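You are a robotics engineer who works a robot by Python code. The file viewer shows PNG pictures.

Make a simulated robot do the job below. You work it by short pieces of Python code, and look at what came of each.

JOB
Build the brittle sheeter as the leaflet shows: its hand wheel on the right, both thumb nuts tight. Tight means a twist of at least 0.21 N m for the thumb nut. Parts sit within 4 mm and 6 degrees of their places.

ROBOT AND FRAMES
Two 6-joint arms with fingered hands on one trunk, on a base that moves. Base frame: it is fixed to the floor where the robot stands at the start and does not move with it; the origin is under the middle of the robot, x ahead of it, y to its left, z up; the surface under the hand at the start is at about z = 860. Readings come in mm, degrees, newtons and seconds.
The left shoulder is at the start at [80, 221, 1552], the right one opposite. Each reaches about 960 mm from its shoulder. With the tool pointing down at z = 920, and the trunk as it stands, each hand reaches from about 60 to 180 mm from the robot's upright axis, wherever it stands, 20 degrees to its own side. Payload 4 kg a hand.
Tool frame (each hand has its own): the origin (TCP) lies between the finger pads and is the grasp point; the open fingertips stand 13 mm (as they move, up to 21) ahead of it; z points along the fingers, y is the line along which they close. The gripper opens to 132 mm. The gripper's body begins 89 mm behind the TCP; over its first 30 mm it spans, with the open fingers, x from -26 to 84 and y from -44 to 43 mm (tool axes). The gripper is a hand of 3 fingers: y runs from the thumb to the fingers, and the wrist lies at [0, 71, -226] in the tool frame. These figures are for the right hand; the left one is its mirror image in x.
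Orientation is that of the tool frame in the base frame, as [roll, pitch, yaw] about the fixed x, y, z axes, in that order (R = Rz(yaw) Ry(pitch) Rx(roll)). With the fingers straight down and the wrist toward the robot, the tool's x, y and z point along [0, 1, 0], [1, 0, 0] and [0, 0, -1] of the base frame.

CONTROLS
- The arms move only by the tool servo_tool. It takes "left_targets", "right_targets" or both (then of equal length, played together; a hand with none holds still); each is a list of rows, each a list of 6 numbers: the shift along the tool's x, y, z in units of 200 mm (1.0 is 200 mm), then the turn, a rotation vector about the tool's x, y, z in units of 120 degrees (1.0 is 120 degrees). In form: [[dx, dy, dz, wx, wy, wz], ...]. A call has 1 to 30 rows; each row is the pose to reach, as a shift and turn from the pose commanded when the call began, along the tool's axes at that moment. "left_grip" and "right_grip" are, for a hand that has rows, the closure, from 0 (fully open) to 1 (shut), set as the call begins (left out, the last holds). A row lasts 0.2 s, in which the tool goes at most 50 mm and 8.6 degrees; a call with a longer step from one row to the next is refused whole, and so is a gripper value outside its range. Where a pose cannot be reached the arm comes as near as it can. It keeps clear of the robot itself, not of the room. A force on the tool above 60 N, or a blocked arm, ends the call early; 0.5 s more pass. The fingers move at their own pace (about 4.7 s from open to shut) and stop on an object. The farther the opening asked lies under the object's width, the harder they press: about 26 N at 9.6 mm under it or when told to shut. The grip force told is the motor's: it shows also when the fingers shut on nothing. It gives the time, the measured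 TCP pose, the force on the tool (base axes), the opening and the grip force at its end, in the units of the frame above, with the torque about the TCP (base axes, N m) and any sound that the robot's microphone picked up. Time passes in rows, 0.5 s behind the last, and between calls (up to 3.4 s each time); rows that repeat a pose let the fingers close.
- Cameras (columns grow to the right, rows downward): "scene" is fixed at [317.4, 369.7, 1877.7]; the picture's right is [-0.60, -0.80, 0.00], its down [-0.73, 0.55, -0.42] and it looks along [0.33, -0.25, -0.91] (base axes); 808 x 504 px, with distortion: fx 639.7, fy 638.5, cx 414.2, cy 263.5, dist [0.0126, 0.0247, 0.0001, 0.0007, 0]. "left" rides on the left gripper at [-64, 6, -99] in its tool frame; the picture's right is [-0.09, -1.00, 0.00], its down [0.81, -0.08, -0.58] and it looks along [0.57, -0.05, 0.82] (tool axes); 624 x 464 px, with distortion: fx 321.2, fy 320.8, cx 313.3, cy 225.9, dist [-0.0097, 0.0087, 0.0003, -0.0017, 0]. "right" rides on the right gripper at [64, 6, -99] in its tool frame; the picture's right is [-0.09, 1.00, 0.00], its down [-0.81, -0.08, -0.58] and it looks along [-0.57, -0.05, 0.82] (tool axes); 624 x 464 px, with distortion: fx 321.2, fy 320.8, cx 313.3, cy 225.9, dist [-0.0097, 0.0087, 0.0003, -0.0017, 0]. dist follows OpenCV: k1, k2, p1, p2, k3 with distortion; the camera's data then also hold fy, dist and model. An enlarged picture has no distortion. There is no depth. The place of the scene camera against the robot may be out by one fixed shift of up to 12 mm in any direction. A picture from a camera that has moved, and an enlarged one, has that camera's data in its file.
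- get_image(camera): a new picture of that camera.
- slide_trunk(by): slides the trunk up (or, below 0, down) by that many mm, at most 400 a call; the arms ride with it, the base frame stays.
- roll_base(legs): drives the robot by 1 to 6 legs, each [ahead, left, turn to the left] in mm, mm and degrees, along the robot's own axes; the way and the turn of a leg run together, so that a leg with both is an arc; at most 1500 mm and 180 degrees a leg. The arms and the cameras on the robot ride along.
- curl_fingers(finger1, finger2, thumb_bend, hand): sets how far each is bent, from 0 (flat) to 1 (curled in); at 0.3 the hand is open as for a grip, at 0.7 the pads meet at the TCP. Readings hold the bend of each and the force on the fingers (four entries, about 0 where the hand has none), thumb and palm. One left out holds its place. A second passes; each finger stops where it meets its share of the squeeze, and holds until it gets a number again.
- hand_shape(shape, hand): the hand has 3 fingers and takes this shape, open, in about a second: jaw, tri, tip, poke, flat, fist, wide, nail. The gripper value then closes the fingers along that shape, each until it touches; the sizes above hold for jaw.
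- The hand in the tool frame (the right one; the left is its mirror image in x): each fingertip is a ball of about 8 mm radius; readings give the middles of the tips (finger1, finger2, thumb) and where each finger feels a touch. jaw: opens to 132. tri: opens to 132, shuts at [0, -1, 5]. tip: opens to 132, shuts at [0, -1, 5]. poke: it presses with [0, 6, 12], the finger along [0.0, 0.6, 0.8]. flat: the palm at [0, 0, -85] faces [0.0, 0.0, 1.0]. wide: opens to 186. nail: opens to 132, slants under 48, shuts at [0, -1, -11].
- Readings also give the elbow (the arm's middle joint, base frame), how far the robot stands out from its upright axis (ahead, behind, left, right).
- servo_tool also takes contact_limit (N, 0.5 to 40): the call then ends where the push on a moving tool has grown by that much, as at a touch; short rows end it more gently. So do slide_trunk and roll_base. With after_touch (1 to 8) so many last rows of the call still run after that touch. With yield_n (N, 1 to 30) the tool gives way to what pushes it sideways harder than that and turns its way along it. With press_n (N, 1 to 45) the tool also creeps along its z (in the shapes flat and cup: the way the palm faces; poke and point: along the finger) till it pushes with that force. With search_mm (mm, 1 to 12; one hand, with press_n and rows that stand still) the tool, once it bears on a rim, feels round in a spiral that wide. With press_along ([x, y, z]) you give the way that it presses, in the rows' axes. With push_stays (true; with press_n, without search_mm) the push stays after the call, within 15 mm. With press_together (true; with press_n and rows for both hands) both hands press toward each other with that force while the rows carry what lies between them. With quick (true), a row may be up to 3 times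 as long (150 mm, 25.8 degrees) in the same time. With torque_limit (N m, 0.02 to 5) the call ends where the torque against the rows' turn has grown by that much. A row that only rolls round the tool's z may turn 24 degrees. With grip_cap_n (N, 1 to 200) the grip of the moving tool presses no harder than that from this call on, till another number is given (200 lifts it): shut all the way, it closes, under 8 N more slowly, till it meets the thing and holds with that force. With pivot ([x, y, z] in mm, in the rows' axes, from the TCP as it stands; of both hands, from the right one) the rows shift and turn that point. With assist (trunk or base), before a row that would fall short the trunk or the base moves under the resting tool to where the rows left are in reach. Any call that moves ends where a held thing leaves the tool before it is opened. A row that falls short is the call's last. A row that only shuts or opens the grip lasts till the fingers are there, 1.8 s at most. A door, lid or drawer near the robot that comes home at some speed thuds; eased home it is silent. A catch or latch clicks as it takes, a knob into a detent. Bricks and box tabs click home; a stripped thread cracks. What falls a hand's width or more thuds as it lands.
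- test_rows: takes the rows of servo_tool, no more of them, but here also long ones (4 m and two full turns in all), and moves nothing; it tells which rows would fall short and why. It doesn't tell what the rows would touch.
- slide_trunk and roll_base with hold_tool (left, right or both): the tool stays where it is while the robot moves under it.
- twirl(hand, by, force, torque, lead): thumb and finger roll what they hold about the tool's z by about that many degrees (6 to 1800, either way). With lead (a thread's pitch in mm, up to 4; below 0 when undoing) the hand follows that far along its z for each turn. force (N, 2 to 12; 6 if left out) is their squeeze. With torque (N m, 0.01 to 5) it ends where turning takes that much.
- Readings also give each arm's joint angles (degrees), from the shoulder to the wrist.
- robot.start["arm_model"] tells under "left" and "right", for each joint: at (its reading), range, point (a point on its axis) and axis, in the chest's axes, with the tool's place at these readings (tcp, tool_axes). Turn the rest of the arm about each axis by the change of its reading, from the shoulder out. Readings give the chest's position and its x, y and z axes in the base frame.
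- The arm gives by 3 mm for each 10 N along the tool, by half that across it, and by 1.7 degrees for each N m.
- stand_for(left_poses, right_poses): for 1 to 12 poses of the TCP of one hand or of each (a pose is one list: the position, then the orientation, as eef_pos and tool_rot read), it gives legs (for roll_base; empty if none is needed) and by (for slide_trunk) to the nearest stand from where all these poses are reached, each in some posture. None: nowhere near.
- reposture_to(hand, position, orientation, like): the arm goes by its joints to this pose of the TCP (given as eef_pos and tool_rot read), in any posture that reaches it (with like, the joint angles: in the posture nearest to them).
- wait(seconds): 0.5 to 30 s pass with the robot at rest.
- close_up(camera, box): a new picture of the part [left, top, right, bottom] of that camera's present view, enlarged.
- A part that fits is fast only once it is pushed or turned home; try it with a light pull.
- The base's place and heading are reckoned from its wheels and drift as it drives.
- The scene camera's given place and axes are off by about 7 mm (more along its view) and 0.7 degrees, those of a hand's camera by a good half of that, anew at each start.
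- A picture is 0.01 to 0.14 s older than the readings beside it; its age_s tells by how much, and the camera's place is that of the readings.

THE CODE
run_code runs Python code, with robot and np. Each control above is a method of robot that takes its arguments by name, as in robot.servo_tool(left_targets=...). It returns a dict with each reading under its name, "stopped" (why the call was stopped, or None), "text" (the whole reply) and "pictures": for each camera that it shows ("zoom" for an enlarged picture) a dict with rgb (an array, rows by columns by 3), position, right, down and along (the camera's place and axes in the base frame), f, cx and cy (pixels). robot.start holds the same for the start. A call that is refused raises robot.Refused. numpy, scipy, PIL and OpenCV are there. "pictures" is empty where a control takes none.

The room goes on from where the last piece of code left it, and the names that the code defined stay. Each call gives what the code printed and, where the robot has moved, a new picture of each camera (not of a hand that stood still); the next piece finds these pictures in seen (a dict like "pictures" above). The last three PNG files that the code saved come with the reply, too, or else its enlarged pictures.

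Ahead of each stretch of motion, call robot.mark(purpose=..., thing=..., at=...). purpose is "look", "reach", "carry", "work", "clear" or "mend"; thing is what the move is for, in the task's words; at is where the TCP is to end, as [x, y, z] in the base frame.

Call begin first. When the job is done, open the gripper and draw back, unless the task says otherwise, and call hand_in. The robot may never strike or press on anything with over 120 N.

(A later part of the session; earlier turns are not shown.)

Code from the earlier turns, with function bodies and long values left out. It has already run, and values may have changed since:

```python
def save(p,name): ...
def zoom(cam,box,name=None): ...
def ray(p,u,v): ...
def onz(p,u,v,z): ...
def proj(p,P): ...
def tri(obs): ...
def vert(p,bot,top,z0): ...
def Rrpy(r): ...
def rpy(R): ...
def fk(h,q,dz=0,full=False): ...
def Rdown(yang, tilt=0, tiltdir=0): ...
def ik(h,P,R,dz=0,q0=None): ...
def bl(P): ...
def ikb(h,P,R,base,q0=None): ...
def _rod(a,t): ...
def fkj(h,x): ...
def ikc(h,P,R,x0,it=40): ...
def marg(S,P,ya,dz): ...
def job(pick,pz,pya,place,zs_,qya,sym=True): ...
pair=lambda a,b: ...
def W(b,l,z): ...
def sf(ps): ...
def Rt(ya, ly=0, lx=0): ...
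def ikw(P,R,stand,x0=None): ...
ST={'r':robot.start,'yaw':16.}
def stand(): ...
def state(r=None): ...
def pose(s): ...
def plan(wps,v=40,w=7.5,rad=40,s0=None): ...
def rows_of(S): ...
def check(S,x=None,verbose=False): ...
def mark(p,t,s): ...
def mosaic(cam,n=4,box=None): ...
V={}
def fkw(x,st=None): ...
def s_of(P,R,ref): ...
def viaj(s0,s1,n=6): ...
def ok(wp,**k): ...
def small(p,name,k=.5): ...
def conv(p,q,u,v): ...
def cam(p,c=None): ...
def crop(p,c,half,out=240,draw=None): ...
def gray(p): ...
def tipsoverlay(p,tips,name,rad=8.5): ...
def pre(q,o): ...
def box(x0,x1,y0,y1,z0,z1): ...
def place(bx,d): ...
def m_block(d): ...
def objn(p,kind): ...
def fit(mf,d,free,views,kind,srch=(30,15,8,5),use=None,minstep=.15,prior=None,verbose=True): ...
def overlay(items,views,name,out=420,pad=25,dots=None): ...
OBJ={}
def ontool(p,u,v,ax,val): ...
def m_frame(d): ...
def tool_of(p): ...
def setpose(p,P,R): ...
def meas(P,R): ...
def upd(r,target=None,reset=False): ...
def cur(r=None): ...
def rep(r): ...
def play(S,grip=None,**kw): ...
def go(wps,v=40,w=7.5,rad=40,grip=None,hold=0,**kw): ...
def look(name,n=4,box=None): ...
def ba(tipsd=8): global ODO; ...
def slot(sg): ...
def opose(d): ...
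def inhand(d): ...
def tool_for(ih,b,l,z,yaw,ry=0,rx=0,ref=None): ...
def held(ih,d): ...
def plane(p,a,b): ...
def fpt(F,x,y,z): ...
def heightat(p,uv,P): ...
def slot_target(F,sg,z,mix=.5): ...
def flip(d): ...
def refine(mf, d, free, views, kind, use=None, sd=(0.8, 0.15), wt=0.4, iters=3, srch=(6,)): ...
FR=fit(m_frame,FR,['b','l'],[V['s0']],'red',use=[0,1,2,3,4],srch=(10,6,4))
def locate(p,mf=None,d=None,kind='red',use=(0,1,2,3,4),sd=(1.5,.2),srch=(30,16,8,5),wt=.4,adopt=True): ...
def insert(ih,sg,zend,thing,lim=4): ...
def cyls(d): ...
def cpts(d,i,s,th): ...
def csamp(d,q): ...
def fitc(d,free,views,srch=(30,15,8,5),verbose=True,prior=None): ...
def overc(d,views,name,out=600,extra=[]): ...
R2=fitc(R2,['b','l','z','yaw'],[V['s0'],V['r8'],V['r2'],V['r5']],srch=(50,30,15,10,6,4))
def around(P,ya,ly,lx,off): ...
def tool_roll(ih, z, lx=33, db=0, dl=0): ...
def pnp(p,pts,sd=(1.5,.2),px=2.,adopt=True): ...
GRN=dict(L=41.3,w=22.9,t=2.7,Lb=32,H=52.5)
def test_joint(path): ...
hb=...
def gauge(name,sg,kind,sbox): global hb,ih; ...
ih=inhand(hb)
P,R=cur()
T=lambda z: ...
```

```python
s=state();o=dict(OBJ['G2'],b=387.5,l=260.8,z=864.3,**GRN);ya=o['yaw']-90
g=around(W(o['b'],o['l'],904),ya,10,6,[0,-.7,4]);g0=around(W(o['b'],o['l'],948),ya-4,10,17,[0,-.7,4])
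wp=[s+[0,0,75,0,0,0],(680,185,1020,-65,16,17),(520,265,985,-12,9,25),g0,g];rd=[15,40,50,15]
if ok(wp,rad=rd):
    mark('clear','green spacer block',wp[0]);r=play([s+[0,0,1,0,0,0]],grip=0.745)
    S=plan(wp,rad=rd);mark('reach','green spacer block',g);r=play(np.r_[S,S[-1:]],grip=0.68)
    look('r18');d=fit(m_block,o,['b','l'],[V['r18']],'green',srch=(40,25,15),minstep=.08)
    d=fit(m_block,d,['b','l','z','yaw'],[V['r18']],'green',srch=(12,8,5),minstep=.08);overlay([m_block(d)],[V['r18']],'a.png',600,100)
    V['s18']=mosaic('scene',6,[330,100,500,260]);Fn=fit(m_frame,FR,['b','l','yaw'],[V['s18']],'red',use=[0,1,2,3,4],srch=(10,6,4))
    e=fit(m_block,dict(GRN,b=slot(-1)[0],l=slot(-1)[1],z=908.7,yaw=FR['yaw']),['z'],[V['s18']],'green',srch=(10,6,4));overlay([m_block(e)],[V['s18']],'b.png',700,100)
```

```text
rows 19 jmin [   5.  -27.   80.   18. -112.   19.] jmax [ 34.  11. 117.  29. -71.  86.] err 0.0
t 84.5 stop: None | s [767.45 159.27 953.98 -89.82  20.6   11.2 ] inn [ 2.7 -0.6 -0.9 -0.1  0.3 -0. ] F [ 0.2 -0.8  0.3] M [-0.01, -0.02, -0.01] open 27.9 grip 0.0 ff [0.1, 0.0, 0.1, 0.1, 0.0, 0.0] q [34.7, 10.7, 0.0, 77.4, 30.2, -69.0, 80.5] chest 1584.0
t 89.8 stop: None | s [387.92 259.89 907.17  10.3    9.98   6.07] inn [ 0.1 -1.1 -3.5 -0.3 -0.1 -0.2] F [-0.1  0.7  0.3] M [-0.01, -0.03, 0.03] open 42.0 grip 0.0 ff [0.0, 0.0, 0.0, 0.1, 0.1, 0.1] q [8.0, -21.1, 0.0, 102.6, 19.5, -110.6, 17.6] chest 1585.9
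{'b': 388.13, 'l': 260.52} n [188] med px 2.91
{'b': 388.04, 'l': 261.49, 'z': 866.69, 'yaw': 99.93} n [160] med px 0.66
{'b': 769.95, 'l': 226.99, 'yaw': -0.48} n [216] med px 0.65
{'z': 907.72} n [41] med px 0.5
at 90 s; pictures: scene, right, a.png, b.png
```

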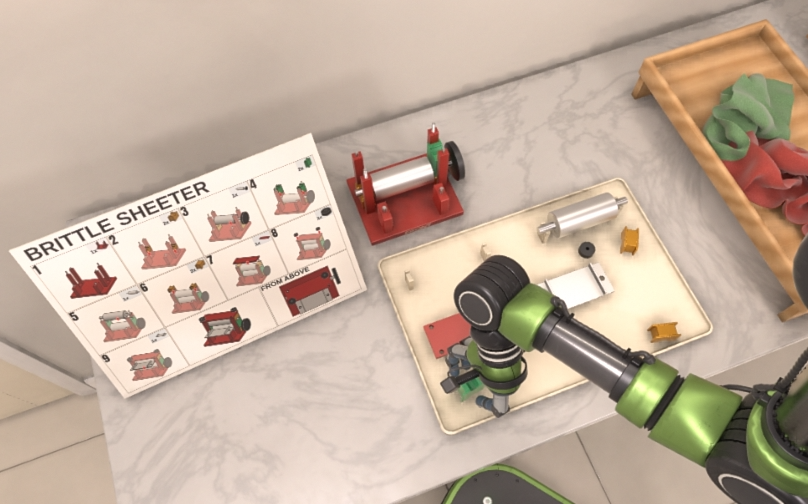

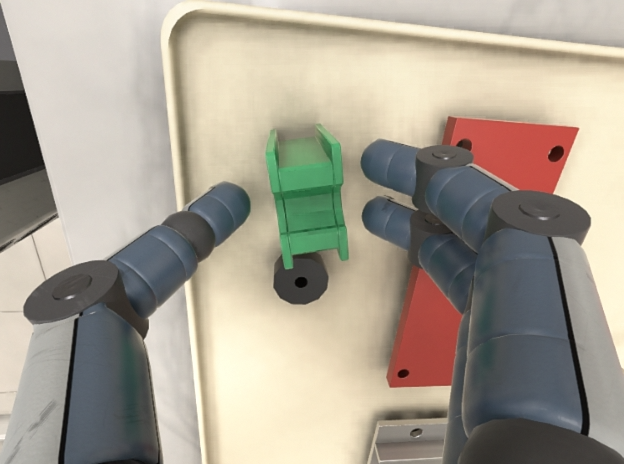

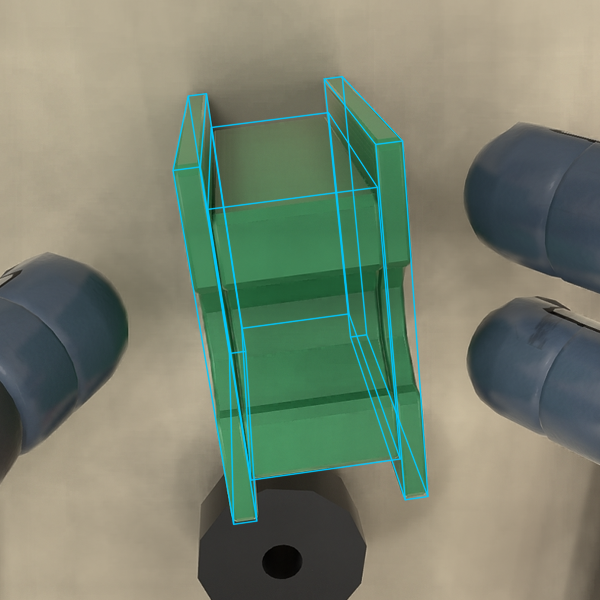

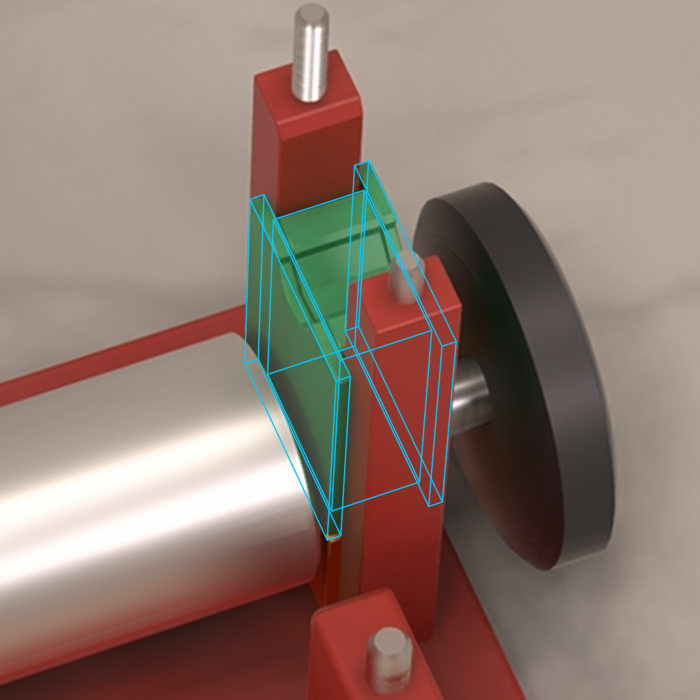

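```python
P,R=cur();dz=864.6-d['z'];ST['C']=(P+[0,0,dz],R);d['z']+=dz
g=around(W(d['b'],d['l'],d['z']+39),d['yaw']-90,10,5.5,[0,-.7,4])
r=go([g],grip=1.0,hold=5,grip_cap_n=14);print(r['right_fingertips'])
look('g',4,[180,90,440,320]);hb=fit(m_block,dict(d,rx=0,ry=0),['b','l','z','yaw','rx','ry'],[V['g']],'green',srch=(20,12,8,5),minstep=.08);ih=inhand(hb);print(ih[0])
s=state();t=tool_for(ih,*slot(1),991,FR['yaw'],ref=-90);t0=t+[0,-1,30,0,0,-3];print(t)
wp=[s+[3,4,40,-8,0,9],(520,272,1000,-38,10,20),(685,275,1062,-85,10,3),t0,t];rd=[15,40,40,10]
if min(r['right_finger forces'][:2])>2 and ok(wp,rad=rd):
    mark('carry','green spacer block',t);r=go(wp,rad=rd,v=35,hold=1);gauge('r19',1,'green',[290,90,420,230])
```

```text
t 91.4 stop: None | s [388.73 260.63 907.41   9.95  10.02   5.56] inn [ 1.3 -1.1 -0.9 -0.3  0.1 -0.1] F [ 0.2 -1.1 -0.2] M [-0.01, -0.04, -0.01] open 20.4 grip 14.0 ff [6.2, 6.4, 0.0, 0.0, 12.5, 0.1] q [8.2, -20.8, 0.0, 102.6, 20.1, -111.2, 18.1] chest 1585.9
    {'left_mean force': [0.05, 0.04, -0.02], 'right_mean force': [-0.11, -0.02, 0.11], 'right_touch': [[12.3, 12.7, 4.5], [-12.5, 10.9, 4.5], [-1.0, -11.8, 4.4]]}
[[12.1, 17.1, 4.7], [-12.6, 16.6, 5.0], [-0.2, -17.7, 3.2]]
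{'b': 388.5, 'l': 260.41, 'z': 865.96, 'yaw': 99.98, 'rx': 0.13, 'ry': 1.0} n [156] med px 0.69
[-7.14 -4.15 40.44]
[ 770.    295.02 1032.27  -90.54   11.02    5.73]
rows 18 jmin [   5.  -26.   78.   21. -110.   22.] jmax [ 23.  20. 116.  34. -80. 103.] err 0.0
t 95.9 stop: None | s [ 770.64  294.74 1032.16  -90.49   11.05    5.78] inn [ 3.4 -1.5 -0.6 -0.2  0.2 -0.3] F [-0.5 -0.2 -0.2] M [-0.01, 0.03, -0.01] open 20.4 grip 13.9 ff [6.2, 6.2, 0.1, 0.0, 12.5, 0.1] q [22.0, 19.8, 0.0, 79.2, 30.5, -79.9, 101.5] chest 1585.0
    {'right_touch': [[12.0, 11.8, 3.6], [-12.0, 11.3, 3.9], [0.0, -12.0, 4.0]]}
locate [ 1.75 -0.89 -0.44 -0.09 -0.09  0.17] n 163 med 0.13
{'b': 773.4, 'l': 293.58, 'z': 990.39, 'yaw': -0.27, 'rx': -0.2, 'ry': -0.17} n [157] med px 0.33
[-7.18 -4.18 40.67] [770.76 295.11]
{'b': 773.8, 'l': 294.01} n [59] med px 0.95
at 96 s; pictures: scene, right, b.png, a.png
```

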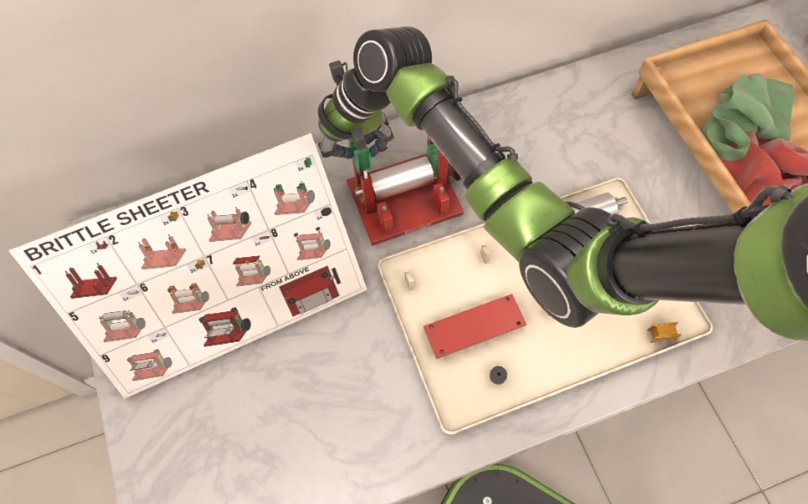

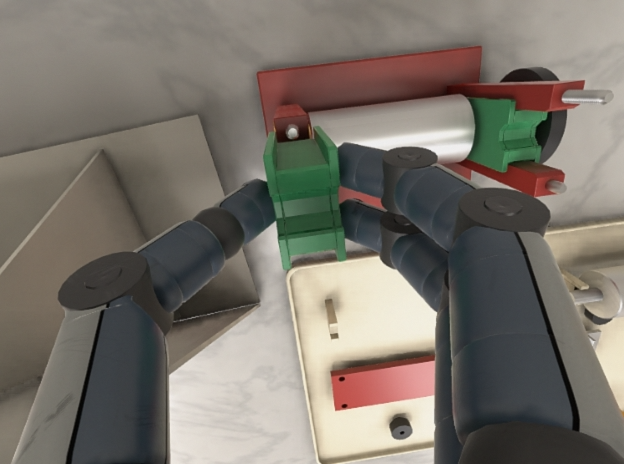

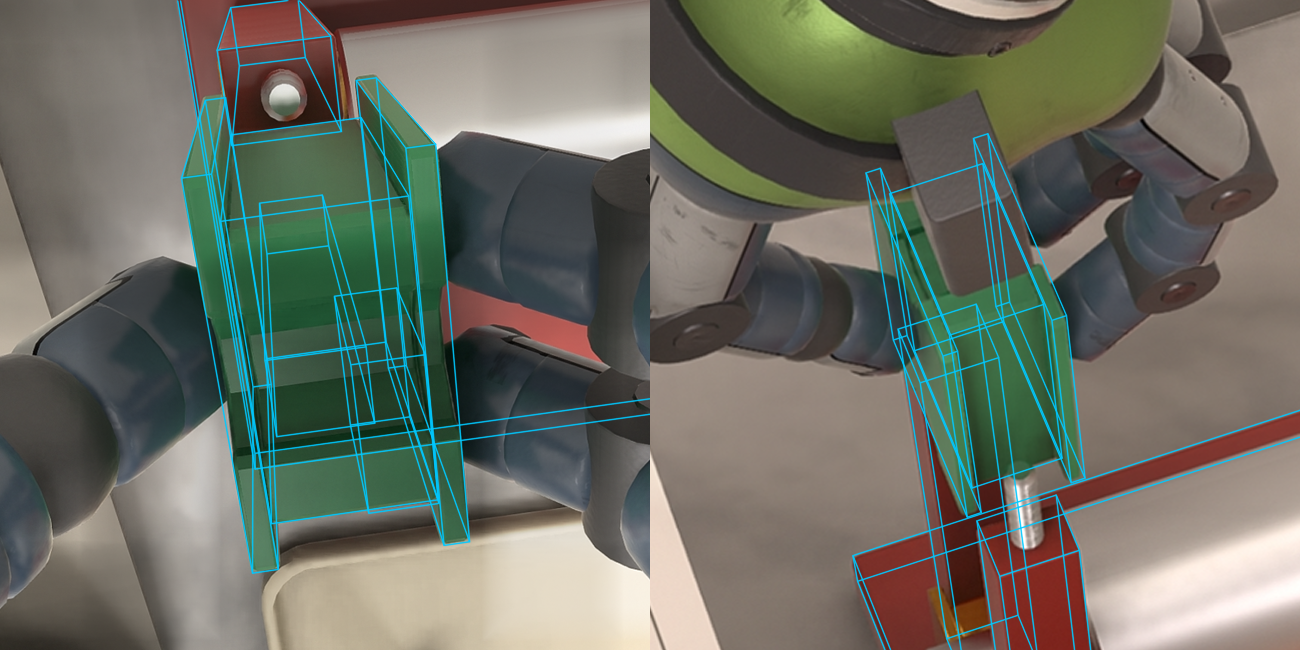

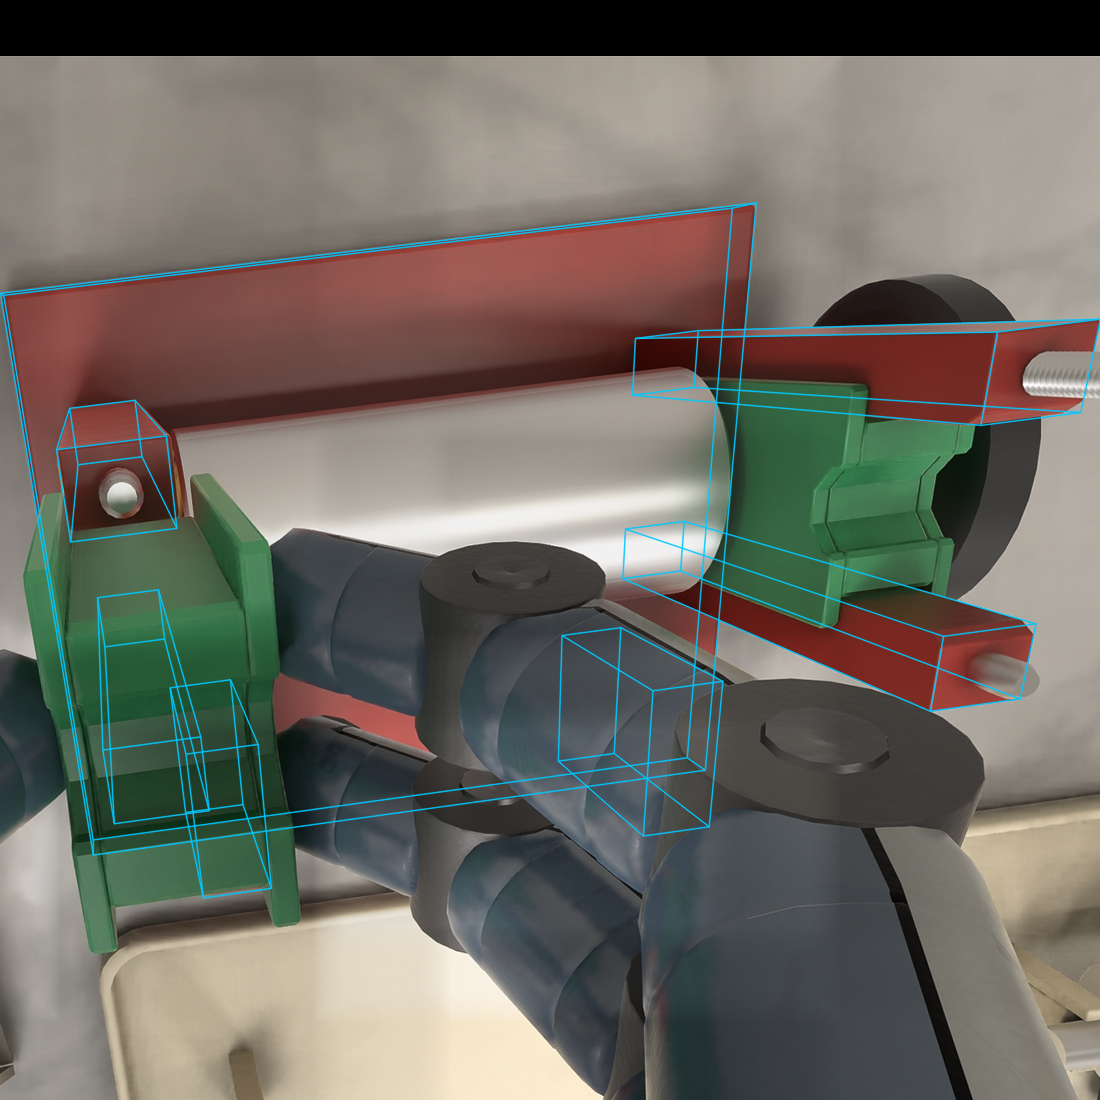

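```python
FR.update(b=769.97,yaw=-0.52)
hb.update(b=773.55,l=293.55);ih=inhand(hb)
r=insert(ih,1,911.5,'green spacer block',lim=5)
a=zoom('scene',[320,120,420,230],'b.png')
```

```text
t 99.2 stop: stopped in row 14 (right hand): the force on the tool changed by as much as was asked; the commanded pose now lies on the row's line, as far along as the tool got | s [770.22 296.43 978.87 -90.75  10.9    5.7 ] inn [ 0.5  1.4 25.9 -0.  -0.1  0.2] F [ 3.5 -1.  -2.9] M [-0.01, -0.01, -0.01] open 20.4 grip 13.9 ff [6.7, 6.6, 0.0, 0.1, 12.7, 0.0] q [21.7, 19.8, 0.0, 70.4, 31.6, -72.2, 97.7] chest 1585.8
    {'right_touch': [[11.8, 11.9, 4.5], [-12.0, 11.9, 3.8], [0.2, -11.7, 4.0]], 'stopped in row 14 (right hand)': "the force on the tool changed by as much as was asked; the commanded pose now lies on the row's line, as far along as the tool got"}
at 99 s; pictures: scene, right, b.png
```

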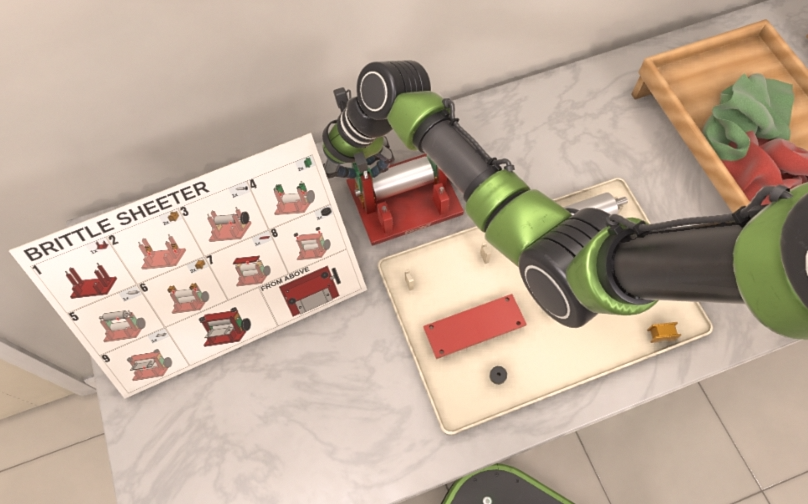

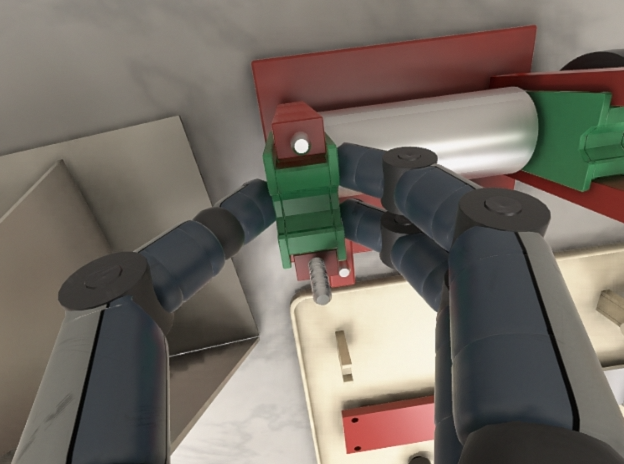

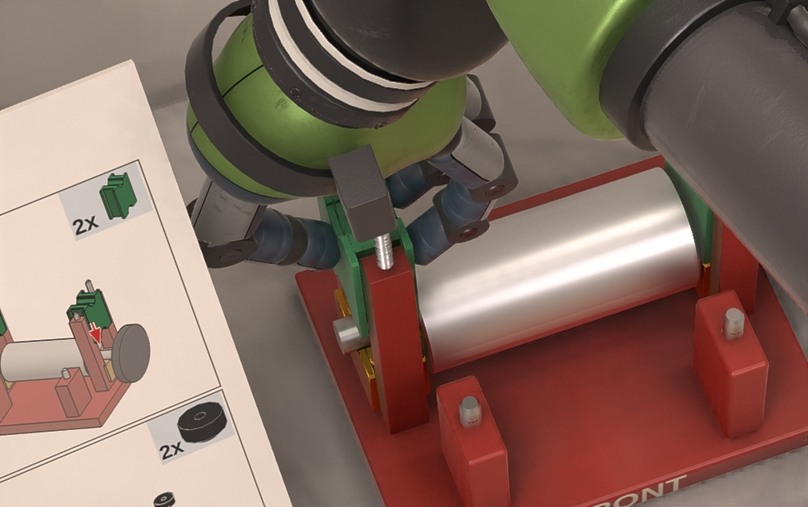

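```python
s=state()
r=go([s+[.8,0,-4,0,0,0],s+[.9,0,-26,0,0,0]],v=5,rad=1,contact_limit=6)
a=zoom('scene',[320,120,420,230],'b.png')
```

```text
t 101.1 stop: None | s [770.95 296.35 953.09 -90.75  10.9    5.75] inn [-0.3 -0.2  0.4 -0.1 -0.   0. ] F [3.8 0.3 1.8] M [-0.05, 0.04, 0.0] open 20.4 grip 14.0 ff [6.8, 7.0, 0.0, 0.1, 12.7, 0.0] q [21.7, 20.5, 0.0, 65.1, 32.4, -68.3, 95.1] chest 1585.6
    {'right_touch': [[12.2, 11.7, 3.7], [-12.4, 12.1, 4.5], [0.2, -12.1, 3.9]]}
at 101 s; pictures: scene, right, b.png
```

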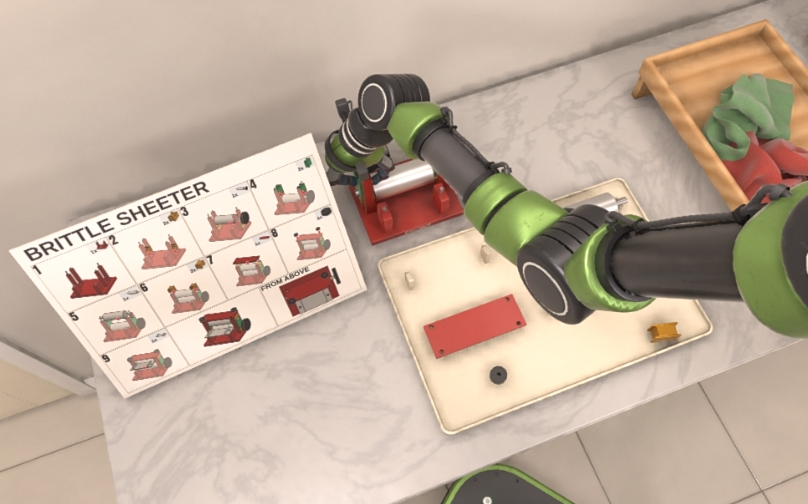

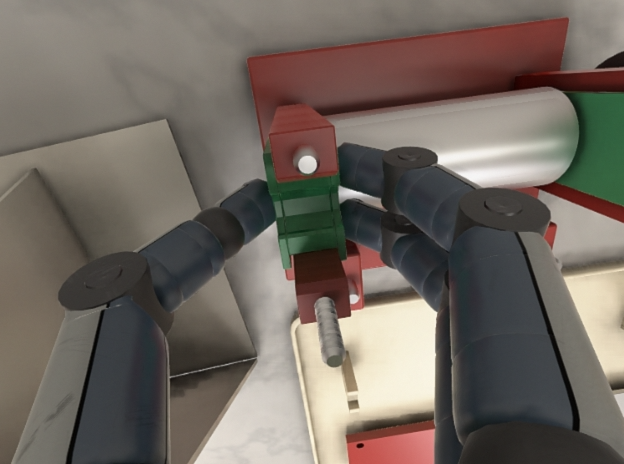

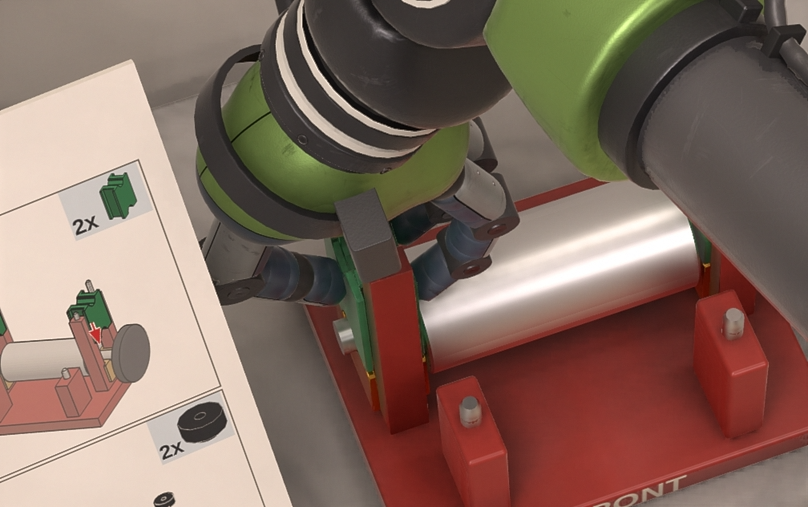

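```python
s=state();Pg=fpt(R2,0,-4,0);g=around(Pg,R2['yaw'],0,11,[0,-.6,2.5]);g0=around(Pg,R2['yaw']-4,0,19,[0,-.6,58])
wp=[s+[0,-2,78,0,0,-3],(700,200,1030,-70,6,10),(600,20,995,-20,0,22),g0,g];rd=[12,40,40,15]
if ok(wp,rad=rd):
    mark('clear','green spacer block',wp[0]);r=play([s+[0,0,.5,0,0,0]]*2,grip=0.74)
    S=plan(wp,rad=rd);mark('reach','plain roller',g);r=play(np.r_[S,S[-1:]],grip=0.535)
    look('r20');d=fitc(R2,['b','l','z','yaw'],[V['r20']]);overc(d,[V['r20']],'a.png',800)
    V['s20']=mosaic('scene',6,[330,100,500,260]);Fn=fit(m_frame,FR,['b','l','yaw'],[V['s20']],'red',use=[0,1,2,3,4],srch=(10,6,4))
    e=fit(m_block,dict(GRN,b=slot(1)[0],l=slot(1)[1],z=908.7,yaw=FR['yaw']),['z'],[V['s20']],'green',srch=(10,6,4));overlay([m_block(e)],[V['s20']],'b.png',700,100)
```

```text
rows 17 jmin [  22.   -4.   66.  -11. -120.  -23.] jmax [ 61.  21. 103.  34. -70.  99.] err 0.0
right hand would fall short: row 9, 10, 11, 12, 13, 14, 15, 16, 17 (row 9: joint 5 at its end (1 is at the shoulder); short by 7.0 mm and 2.0 degrees; another posture of the arm reaches the last pose; with assist the robot looks for a place from which the rows are in reach)
right fingertips at the last pose, as now bent (base frame): [[572.0, -194.0, 903.0], [565.0, -217.0, 903.0], [535.0, -196.0, 898.0]]
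at 101 s; pictures: scene
```

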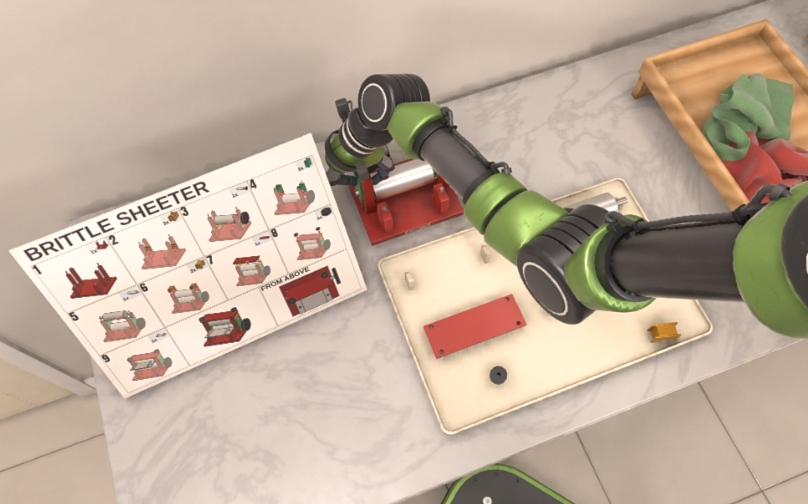

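```python
g=around(Pg,R2['yaw'],0,13,[0,-.6,2.5]);g0=around(Pg,R2['yaw']-3,0,22,[0,-.6,55])
wp=[s+[0,-2,78,0,0,-3],(700,190,1025,-80,10,12),(600,20,982,-25,4,27),g0,g];rd=[12,40,40,15]
if ok(wp,rad=rd):
    mark('clear','green spacer block',wp[0]);r=play([s+[0,0,.5,0,0,0]]*2,grip=0.74)
    S=plan(wp,rad=rd);mark('reach','plain roller',g);r=play(np.r_[S,S[-1:]],grip=0.535)
    look('r20');d=fitc(R2,['b','l','z','yaw'],[V['r20']]);overc(d,[V['r20']],'a.png',800)
    V['s20']=mosaic('scene',6,[330,100,500,260]);Fn=fit(m_frame,FR,['b','l','yaw'],[V['s20']],'red',use=[0,1,2,3,4],srch=(10,6,4))
    e=fit(m_block,dict(GRN,b=slot(1)[0],l=slot(1)[1],z=908.7,yaw=FR['yaw']),['z'],[V['s20']],'green',srch=(10,6,4));overlay([m_block(e)],[V['s20']],'b.png',700,100)
```

```text
rows 18 jmin [  22.   -6.   67.  -10. -111.  -23.] jmax [ 62.  21. 104.  33. -70. 100.] err 0.0
t 103.4 stop: None | s [769.87 296.19 953.81 -90.75  10.83   5.77] inn [-3.  -0.5  0.6 -0.  -0.2 -0. ] F [ 0.4 -0.8 -0.3] M [0.01, 0.01, -0.01] open 34.9 grip 0.1 ff [0.0, 0.1, 0.0, 0.0, 0.1, 0.0] q [21.6, 20.4, 0.0, 65.1, 32.5, -68.3, 95.2] chest 1585.0
t 108.2 stop: None | s [586.94 -42.1  904.58  -0.62  -0.03  13.  ] inn [-2.7  1.5 -0.4 -0.  -0.  -0.3] F [ 1.4 -0.3 -0.1] M [-0.01, -0.03, 0.0] open 60.7 grip 0.0 ff [0.0, 0.0, 0.1, 0.0, 0.1, 0.0] q [60.1, 3.7, 0.0, 80.4, -10.5, -108.9, -23.8] chest 1585.6
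{'b': 587.54, 'l': -40.16, 'z': 903.49, 'yaw': -0.68} n [130] med px 1.05
{'b': 769.94, 'l': 226.98, 'yaw': -0.5} n [210] med px 0.72
{'z': 906.78} n [64] med px 2.0
at 108 s; pictures: scene, right, a.png, b.png
```

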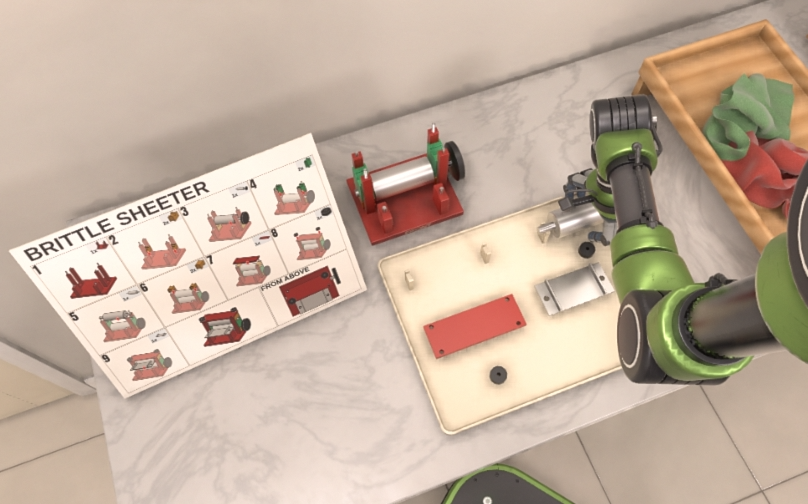

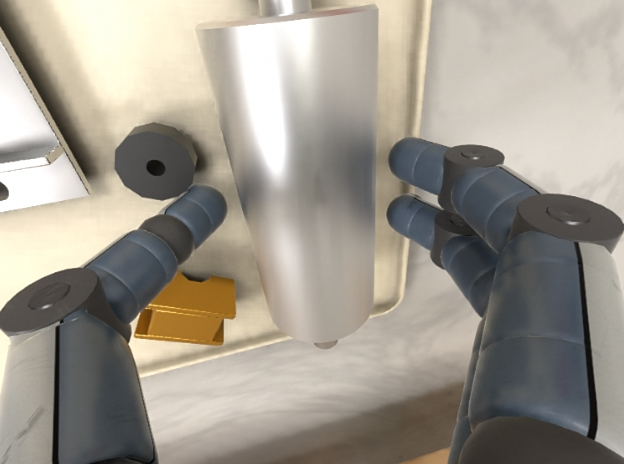

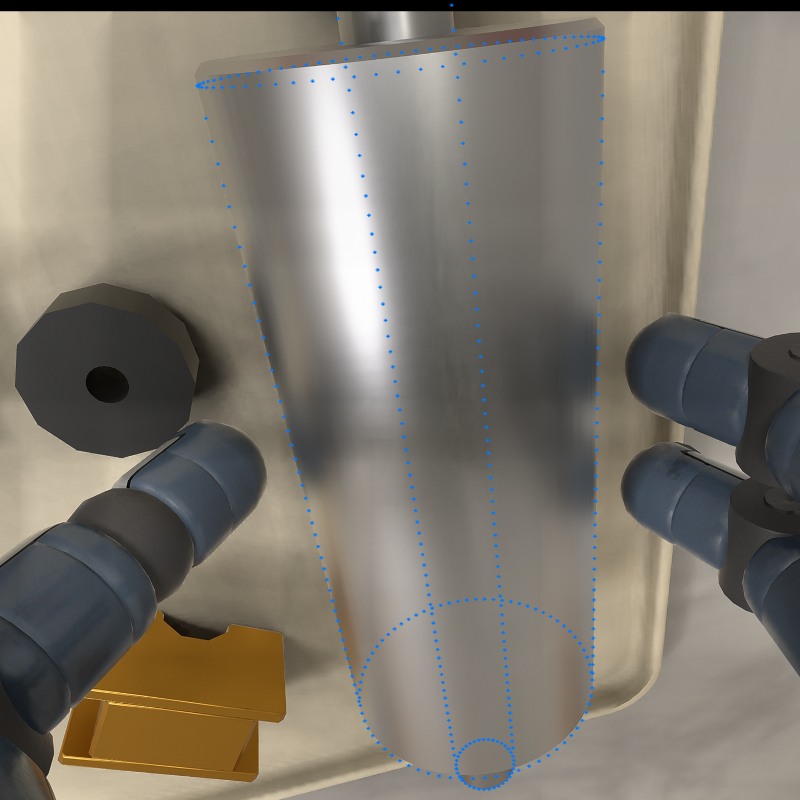

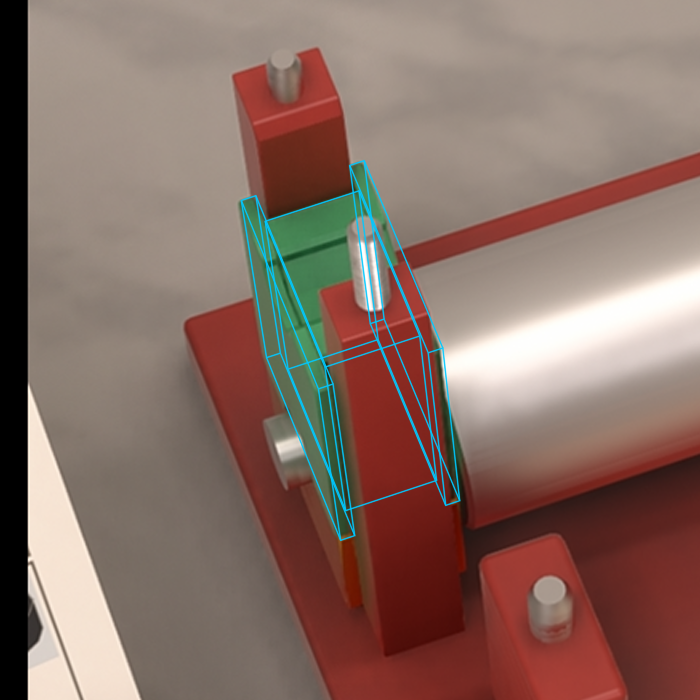

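```python
g=around(fpt(d,0,-2,0),d['yaw'],0,13,[0,-.6,2.5])
r=go([g],grip=1.0,hold=5,grip_cap_n=30);print(r['right_fingertips'])
look('g');hr=fitc(dict(d,rx=0),['b','l','z','yaw','rx'],[V['g']],srch=(15,8,5));ih=inhand(hr);print(ih[0])
def tool_roll(ih,z,lx=33,db=0,dl=0):
    return min((tool_for(ih,FR['b']+db,FR['l']+dl,z,FR['yaw'],ry=a) for a in np.arange(-30,30.1,.25)),key=lambda t:abs(t[5]-lx))
s=state();t=tool_roll(ih,992,25);t0=tool_roll(ih,1028,29);print(t)
wp=[s+[0,0,40,0,0,7],np.r_[650,170,1005,t0[3:5],33],t0+[-50,0,0,0,0,3],t0,t];rd=[20,50,25,8]
if r['right_finger forces'][4]>12 and ok(wp,rad=rd,v=30):
    mark('carry','plain roller',t);r=go(wp,rad=rd,v=30,hold=1)
    look('r21');V['s21']=mosaic('scene',6,[330,100,500,260]);locate(V['r21'],use=(2,3))
    hr=fitc(dict(held(ih,hr)),['b','l','z','yaw','rx'],[V['r21']],srch=(15,8,5));print(inhand(hr)[0])
    hs=fitc(hr,['b','l'],[V['s21']],srch=(10,6,4))
    overc(hr,[V['r21'],V['s21']],'a.png',750,[m_frame(FR)]);small(V['r21'],'b.png')
```

```text
t 110.2 stop: None | s [587.49 -42.07 905.46  -0.67  -0.02  12.98] inn [-0.2  0.4 -2.7  0.1 -0.1 -0. ] F [ 0.1 -0.3 -2.6] M [0.0, -0.01, 0.0] open 43.2 grip 25.9 ff [11.8, 12.3, 0.1, 0.1, 25.5, 0.1] q [60.1, 3.9, 0.0, 80.2, -10.4, -108.9, -23.7] chest 1585.5
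    {'left_mean force': [0.03, 0.03, 0.04], 'right_mean force': [-0.07, 0.31, -0.13], 'right_touch': [[12.6, 25.1, 3.8], [-12.4, 25.3, 3.3], [0.9, -23.3, 2.9]]}
[[12.4, 29.5, 5.0], [-12.5, 29.9, 5.4], [0.1, -27.2, 3.9]]
{'b': 587.83, 'l': -40.25, 'z': 904.42, 'yaw': -0.76, 'rx': -0.02} n [124] med px 0.38
[1.84 0.63 0.92]
[769.   225.18 992.57  -0.43  -0.03  24.96]
rows 17 jmin [  23.   -5.   71.  -10. -111.  -24.] jmax [  61.   22.  104.    3. -107.   16.] err 0.0
t 114.0 stop: None | s [769.18 224.72 992.91  -0.47   0.01  25.03] inn [ 0.9 -2.3  1.7 -0.3  0.1  0.3] F [ 0.4  0.1 -5.7] M [0.0, 0.01, -0.01] open 43.2 grip 26.5 ff [11.8, 11.8, 0.1, 0.0, 26.3, 0.0] q [24.9, 20.5, 0.0, 73.1, 3.7, -107.6, 13.3] chest 1584.9
    {'right_touch': [[12.0, 25.2, 4.2], [-10.8, 25.0, 3.8], [0.4, -23.3, 2.7]]}
locate [ 0.74 -0.78  1.03 -0.02 -0.08  0.02] n 35 med 0.3
{'b': 770.79, 'l': 225.58, 'z': 993.91, 'yaw': -0.65, 'rx': -0.37} n [125] med px 0.42
[2.05 0.45 0.95]
{'b': 771.89, 'l': 226.73} n [123] med px 0.64
at 114 s; pictures: scene, right, a.png, b.png
```

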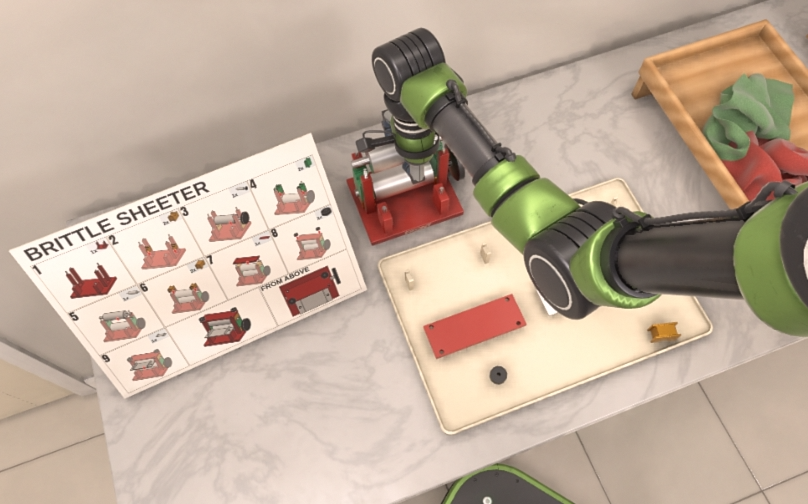

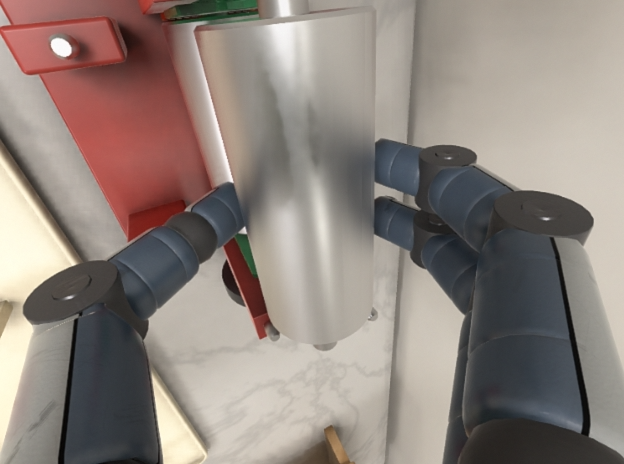

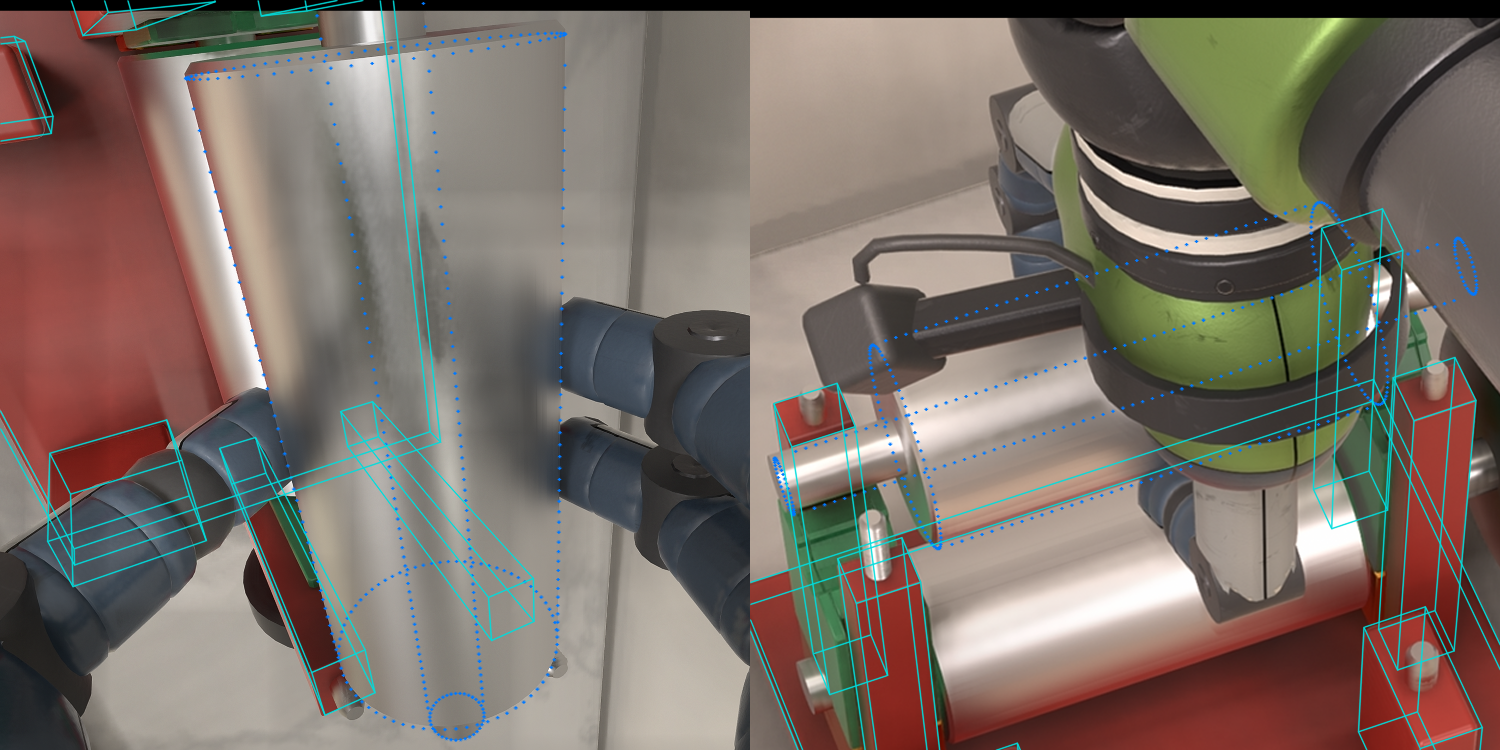

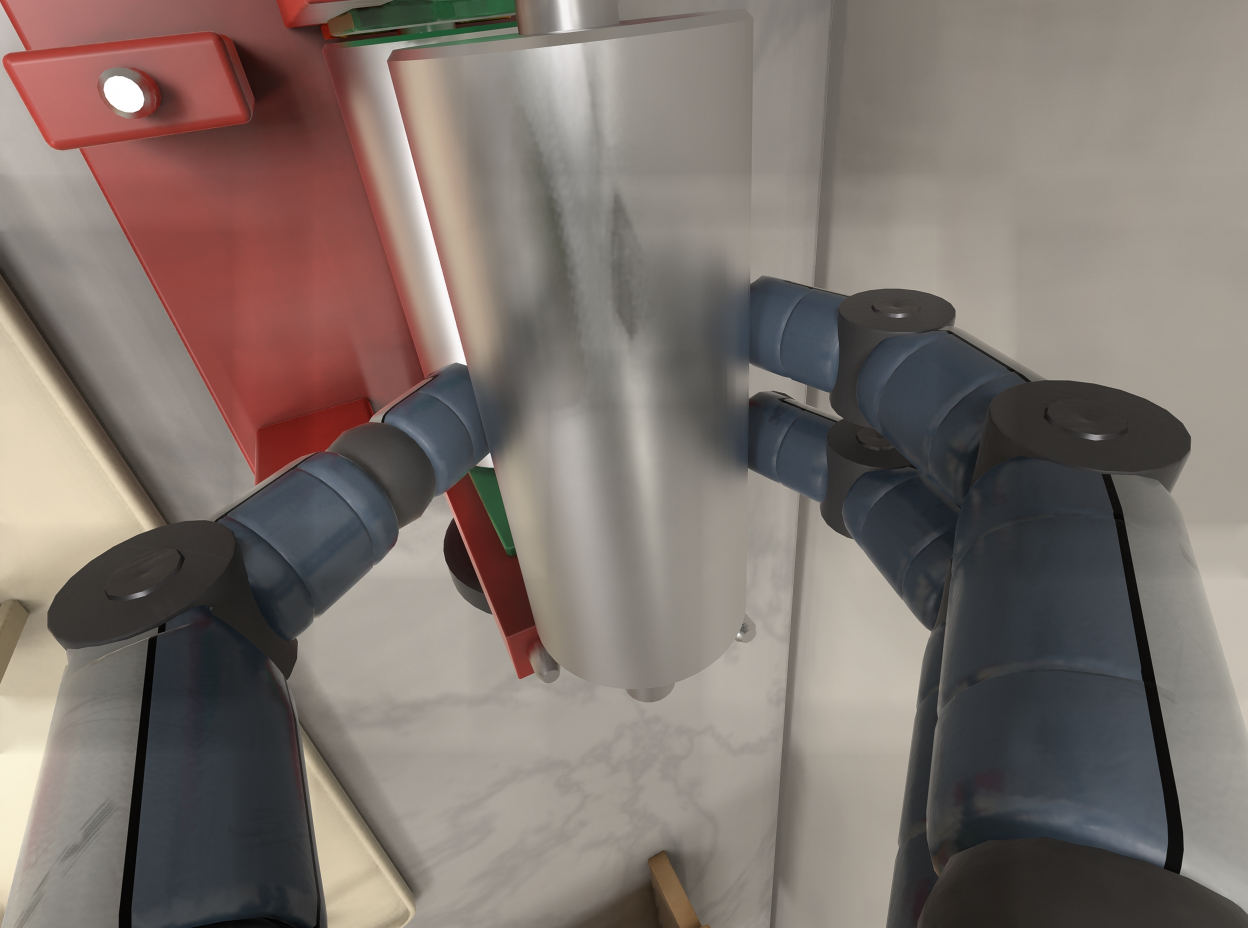

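```python
q=cam(V['r21']);print('roller face',bl(onz(q,570*2,31*2,hr['z']+22)),'lower roller face',bl(onz(q,380*2,37*2,928)),'post face',bl(onz(q,305*2,27*2,876)))
hr.update(b=771.0,l=226.3);ih=inhand(hr)
mark('carry','plain roller',tool_roll(ih,960,25))
S=np.r_[plan([tool_roll(ih,990,25),tool_roll(ih,965,25)],v=4,rad=2),[tool_roll(ih,z,25) for z in np.arange(963.5,953.9,-1.5)]]
r=play(S,contact_limit=4);print(held(ih,{}))
small(look('r22'),'b.png');a=zoom('scene',[330,110,480,250],'a.png')
```

```text
roller face [ 762.93  281.83 1015.91] lower roller face [755.86 282.77 928.  ] post face [745.08 286.54 876.  ]
t 117.7 stop: stopped in row 16 (right hand): the force on the tool changed by as much as was asked; the commanded pose now lies on the row's line, as far along as the tool got | s [768.2  225.58 960.49  -0.65   0.4   24.7 ] inn [-0.7  1.4  5.3  0.3 -0.1  0.4] F [ 0.6 -1.  -3.4] M [-0.07, 0.06, 0.03] open 43.3 grip 26.0 ff [13.3, 12.1, 0.1, 0.0, 26.6, 0.0] q [24.7, 21.2, 0.0, 66.4, 3.9, -102.2, 13.1] chest 1585.3
    {'right_touch': [[12.1, 25.2, 3.8], [-11.8, 24.9, 4.0], [0.2, -23.2, 2.8]], 'stopped in row 16 (right hand)': "the force on the tool changed by as much as was asked; the commanded pose now lies on the row's line, as far along as the tool got"}
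{'b': np.float64(769.2372627893833), 'l': np.float64(228.35642363604128), 'z': np.float64(959.835603196983), 'yaw': np.float64(-0.9043240408489962), 'ry': np.float64(-11.734836970963354), 'rx': np.float64(0.02162323024824547)}
at 118 s; pictures: scene, right, b.png, a.png
```

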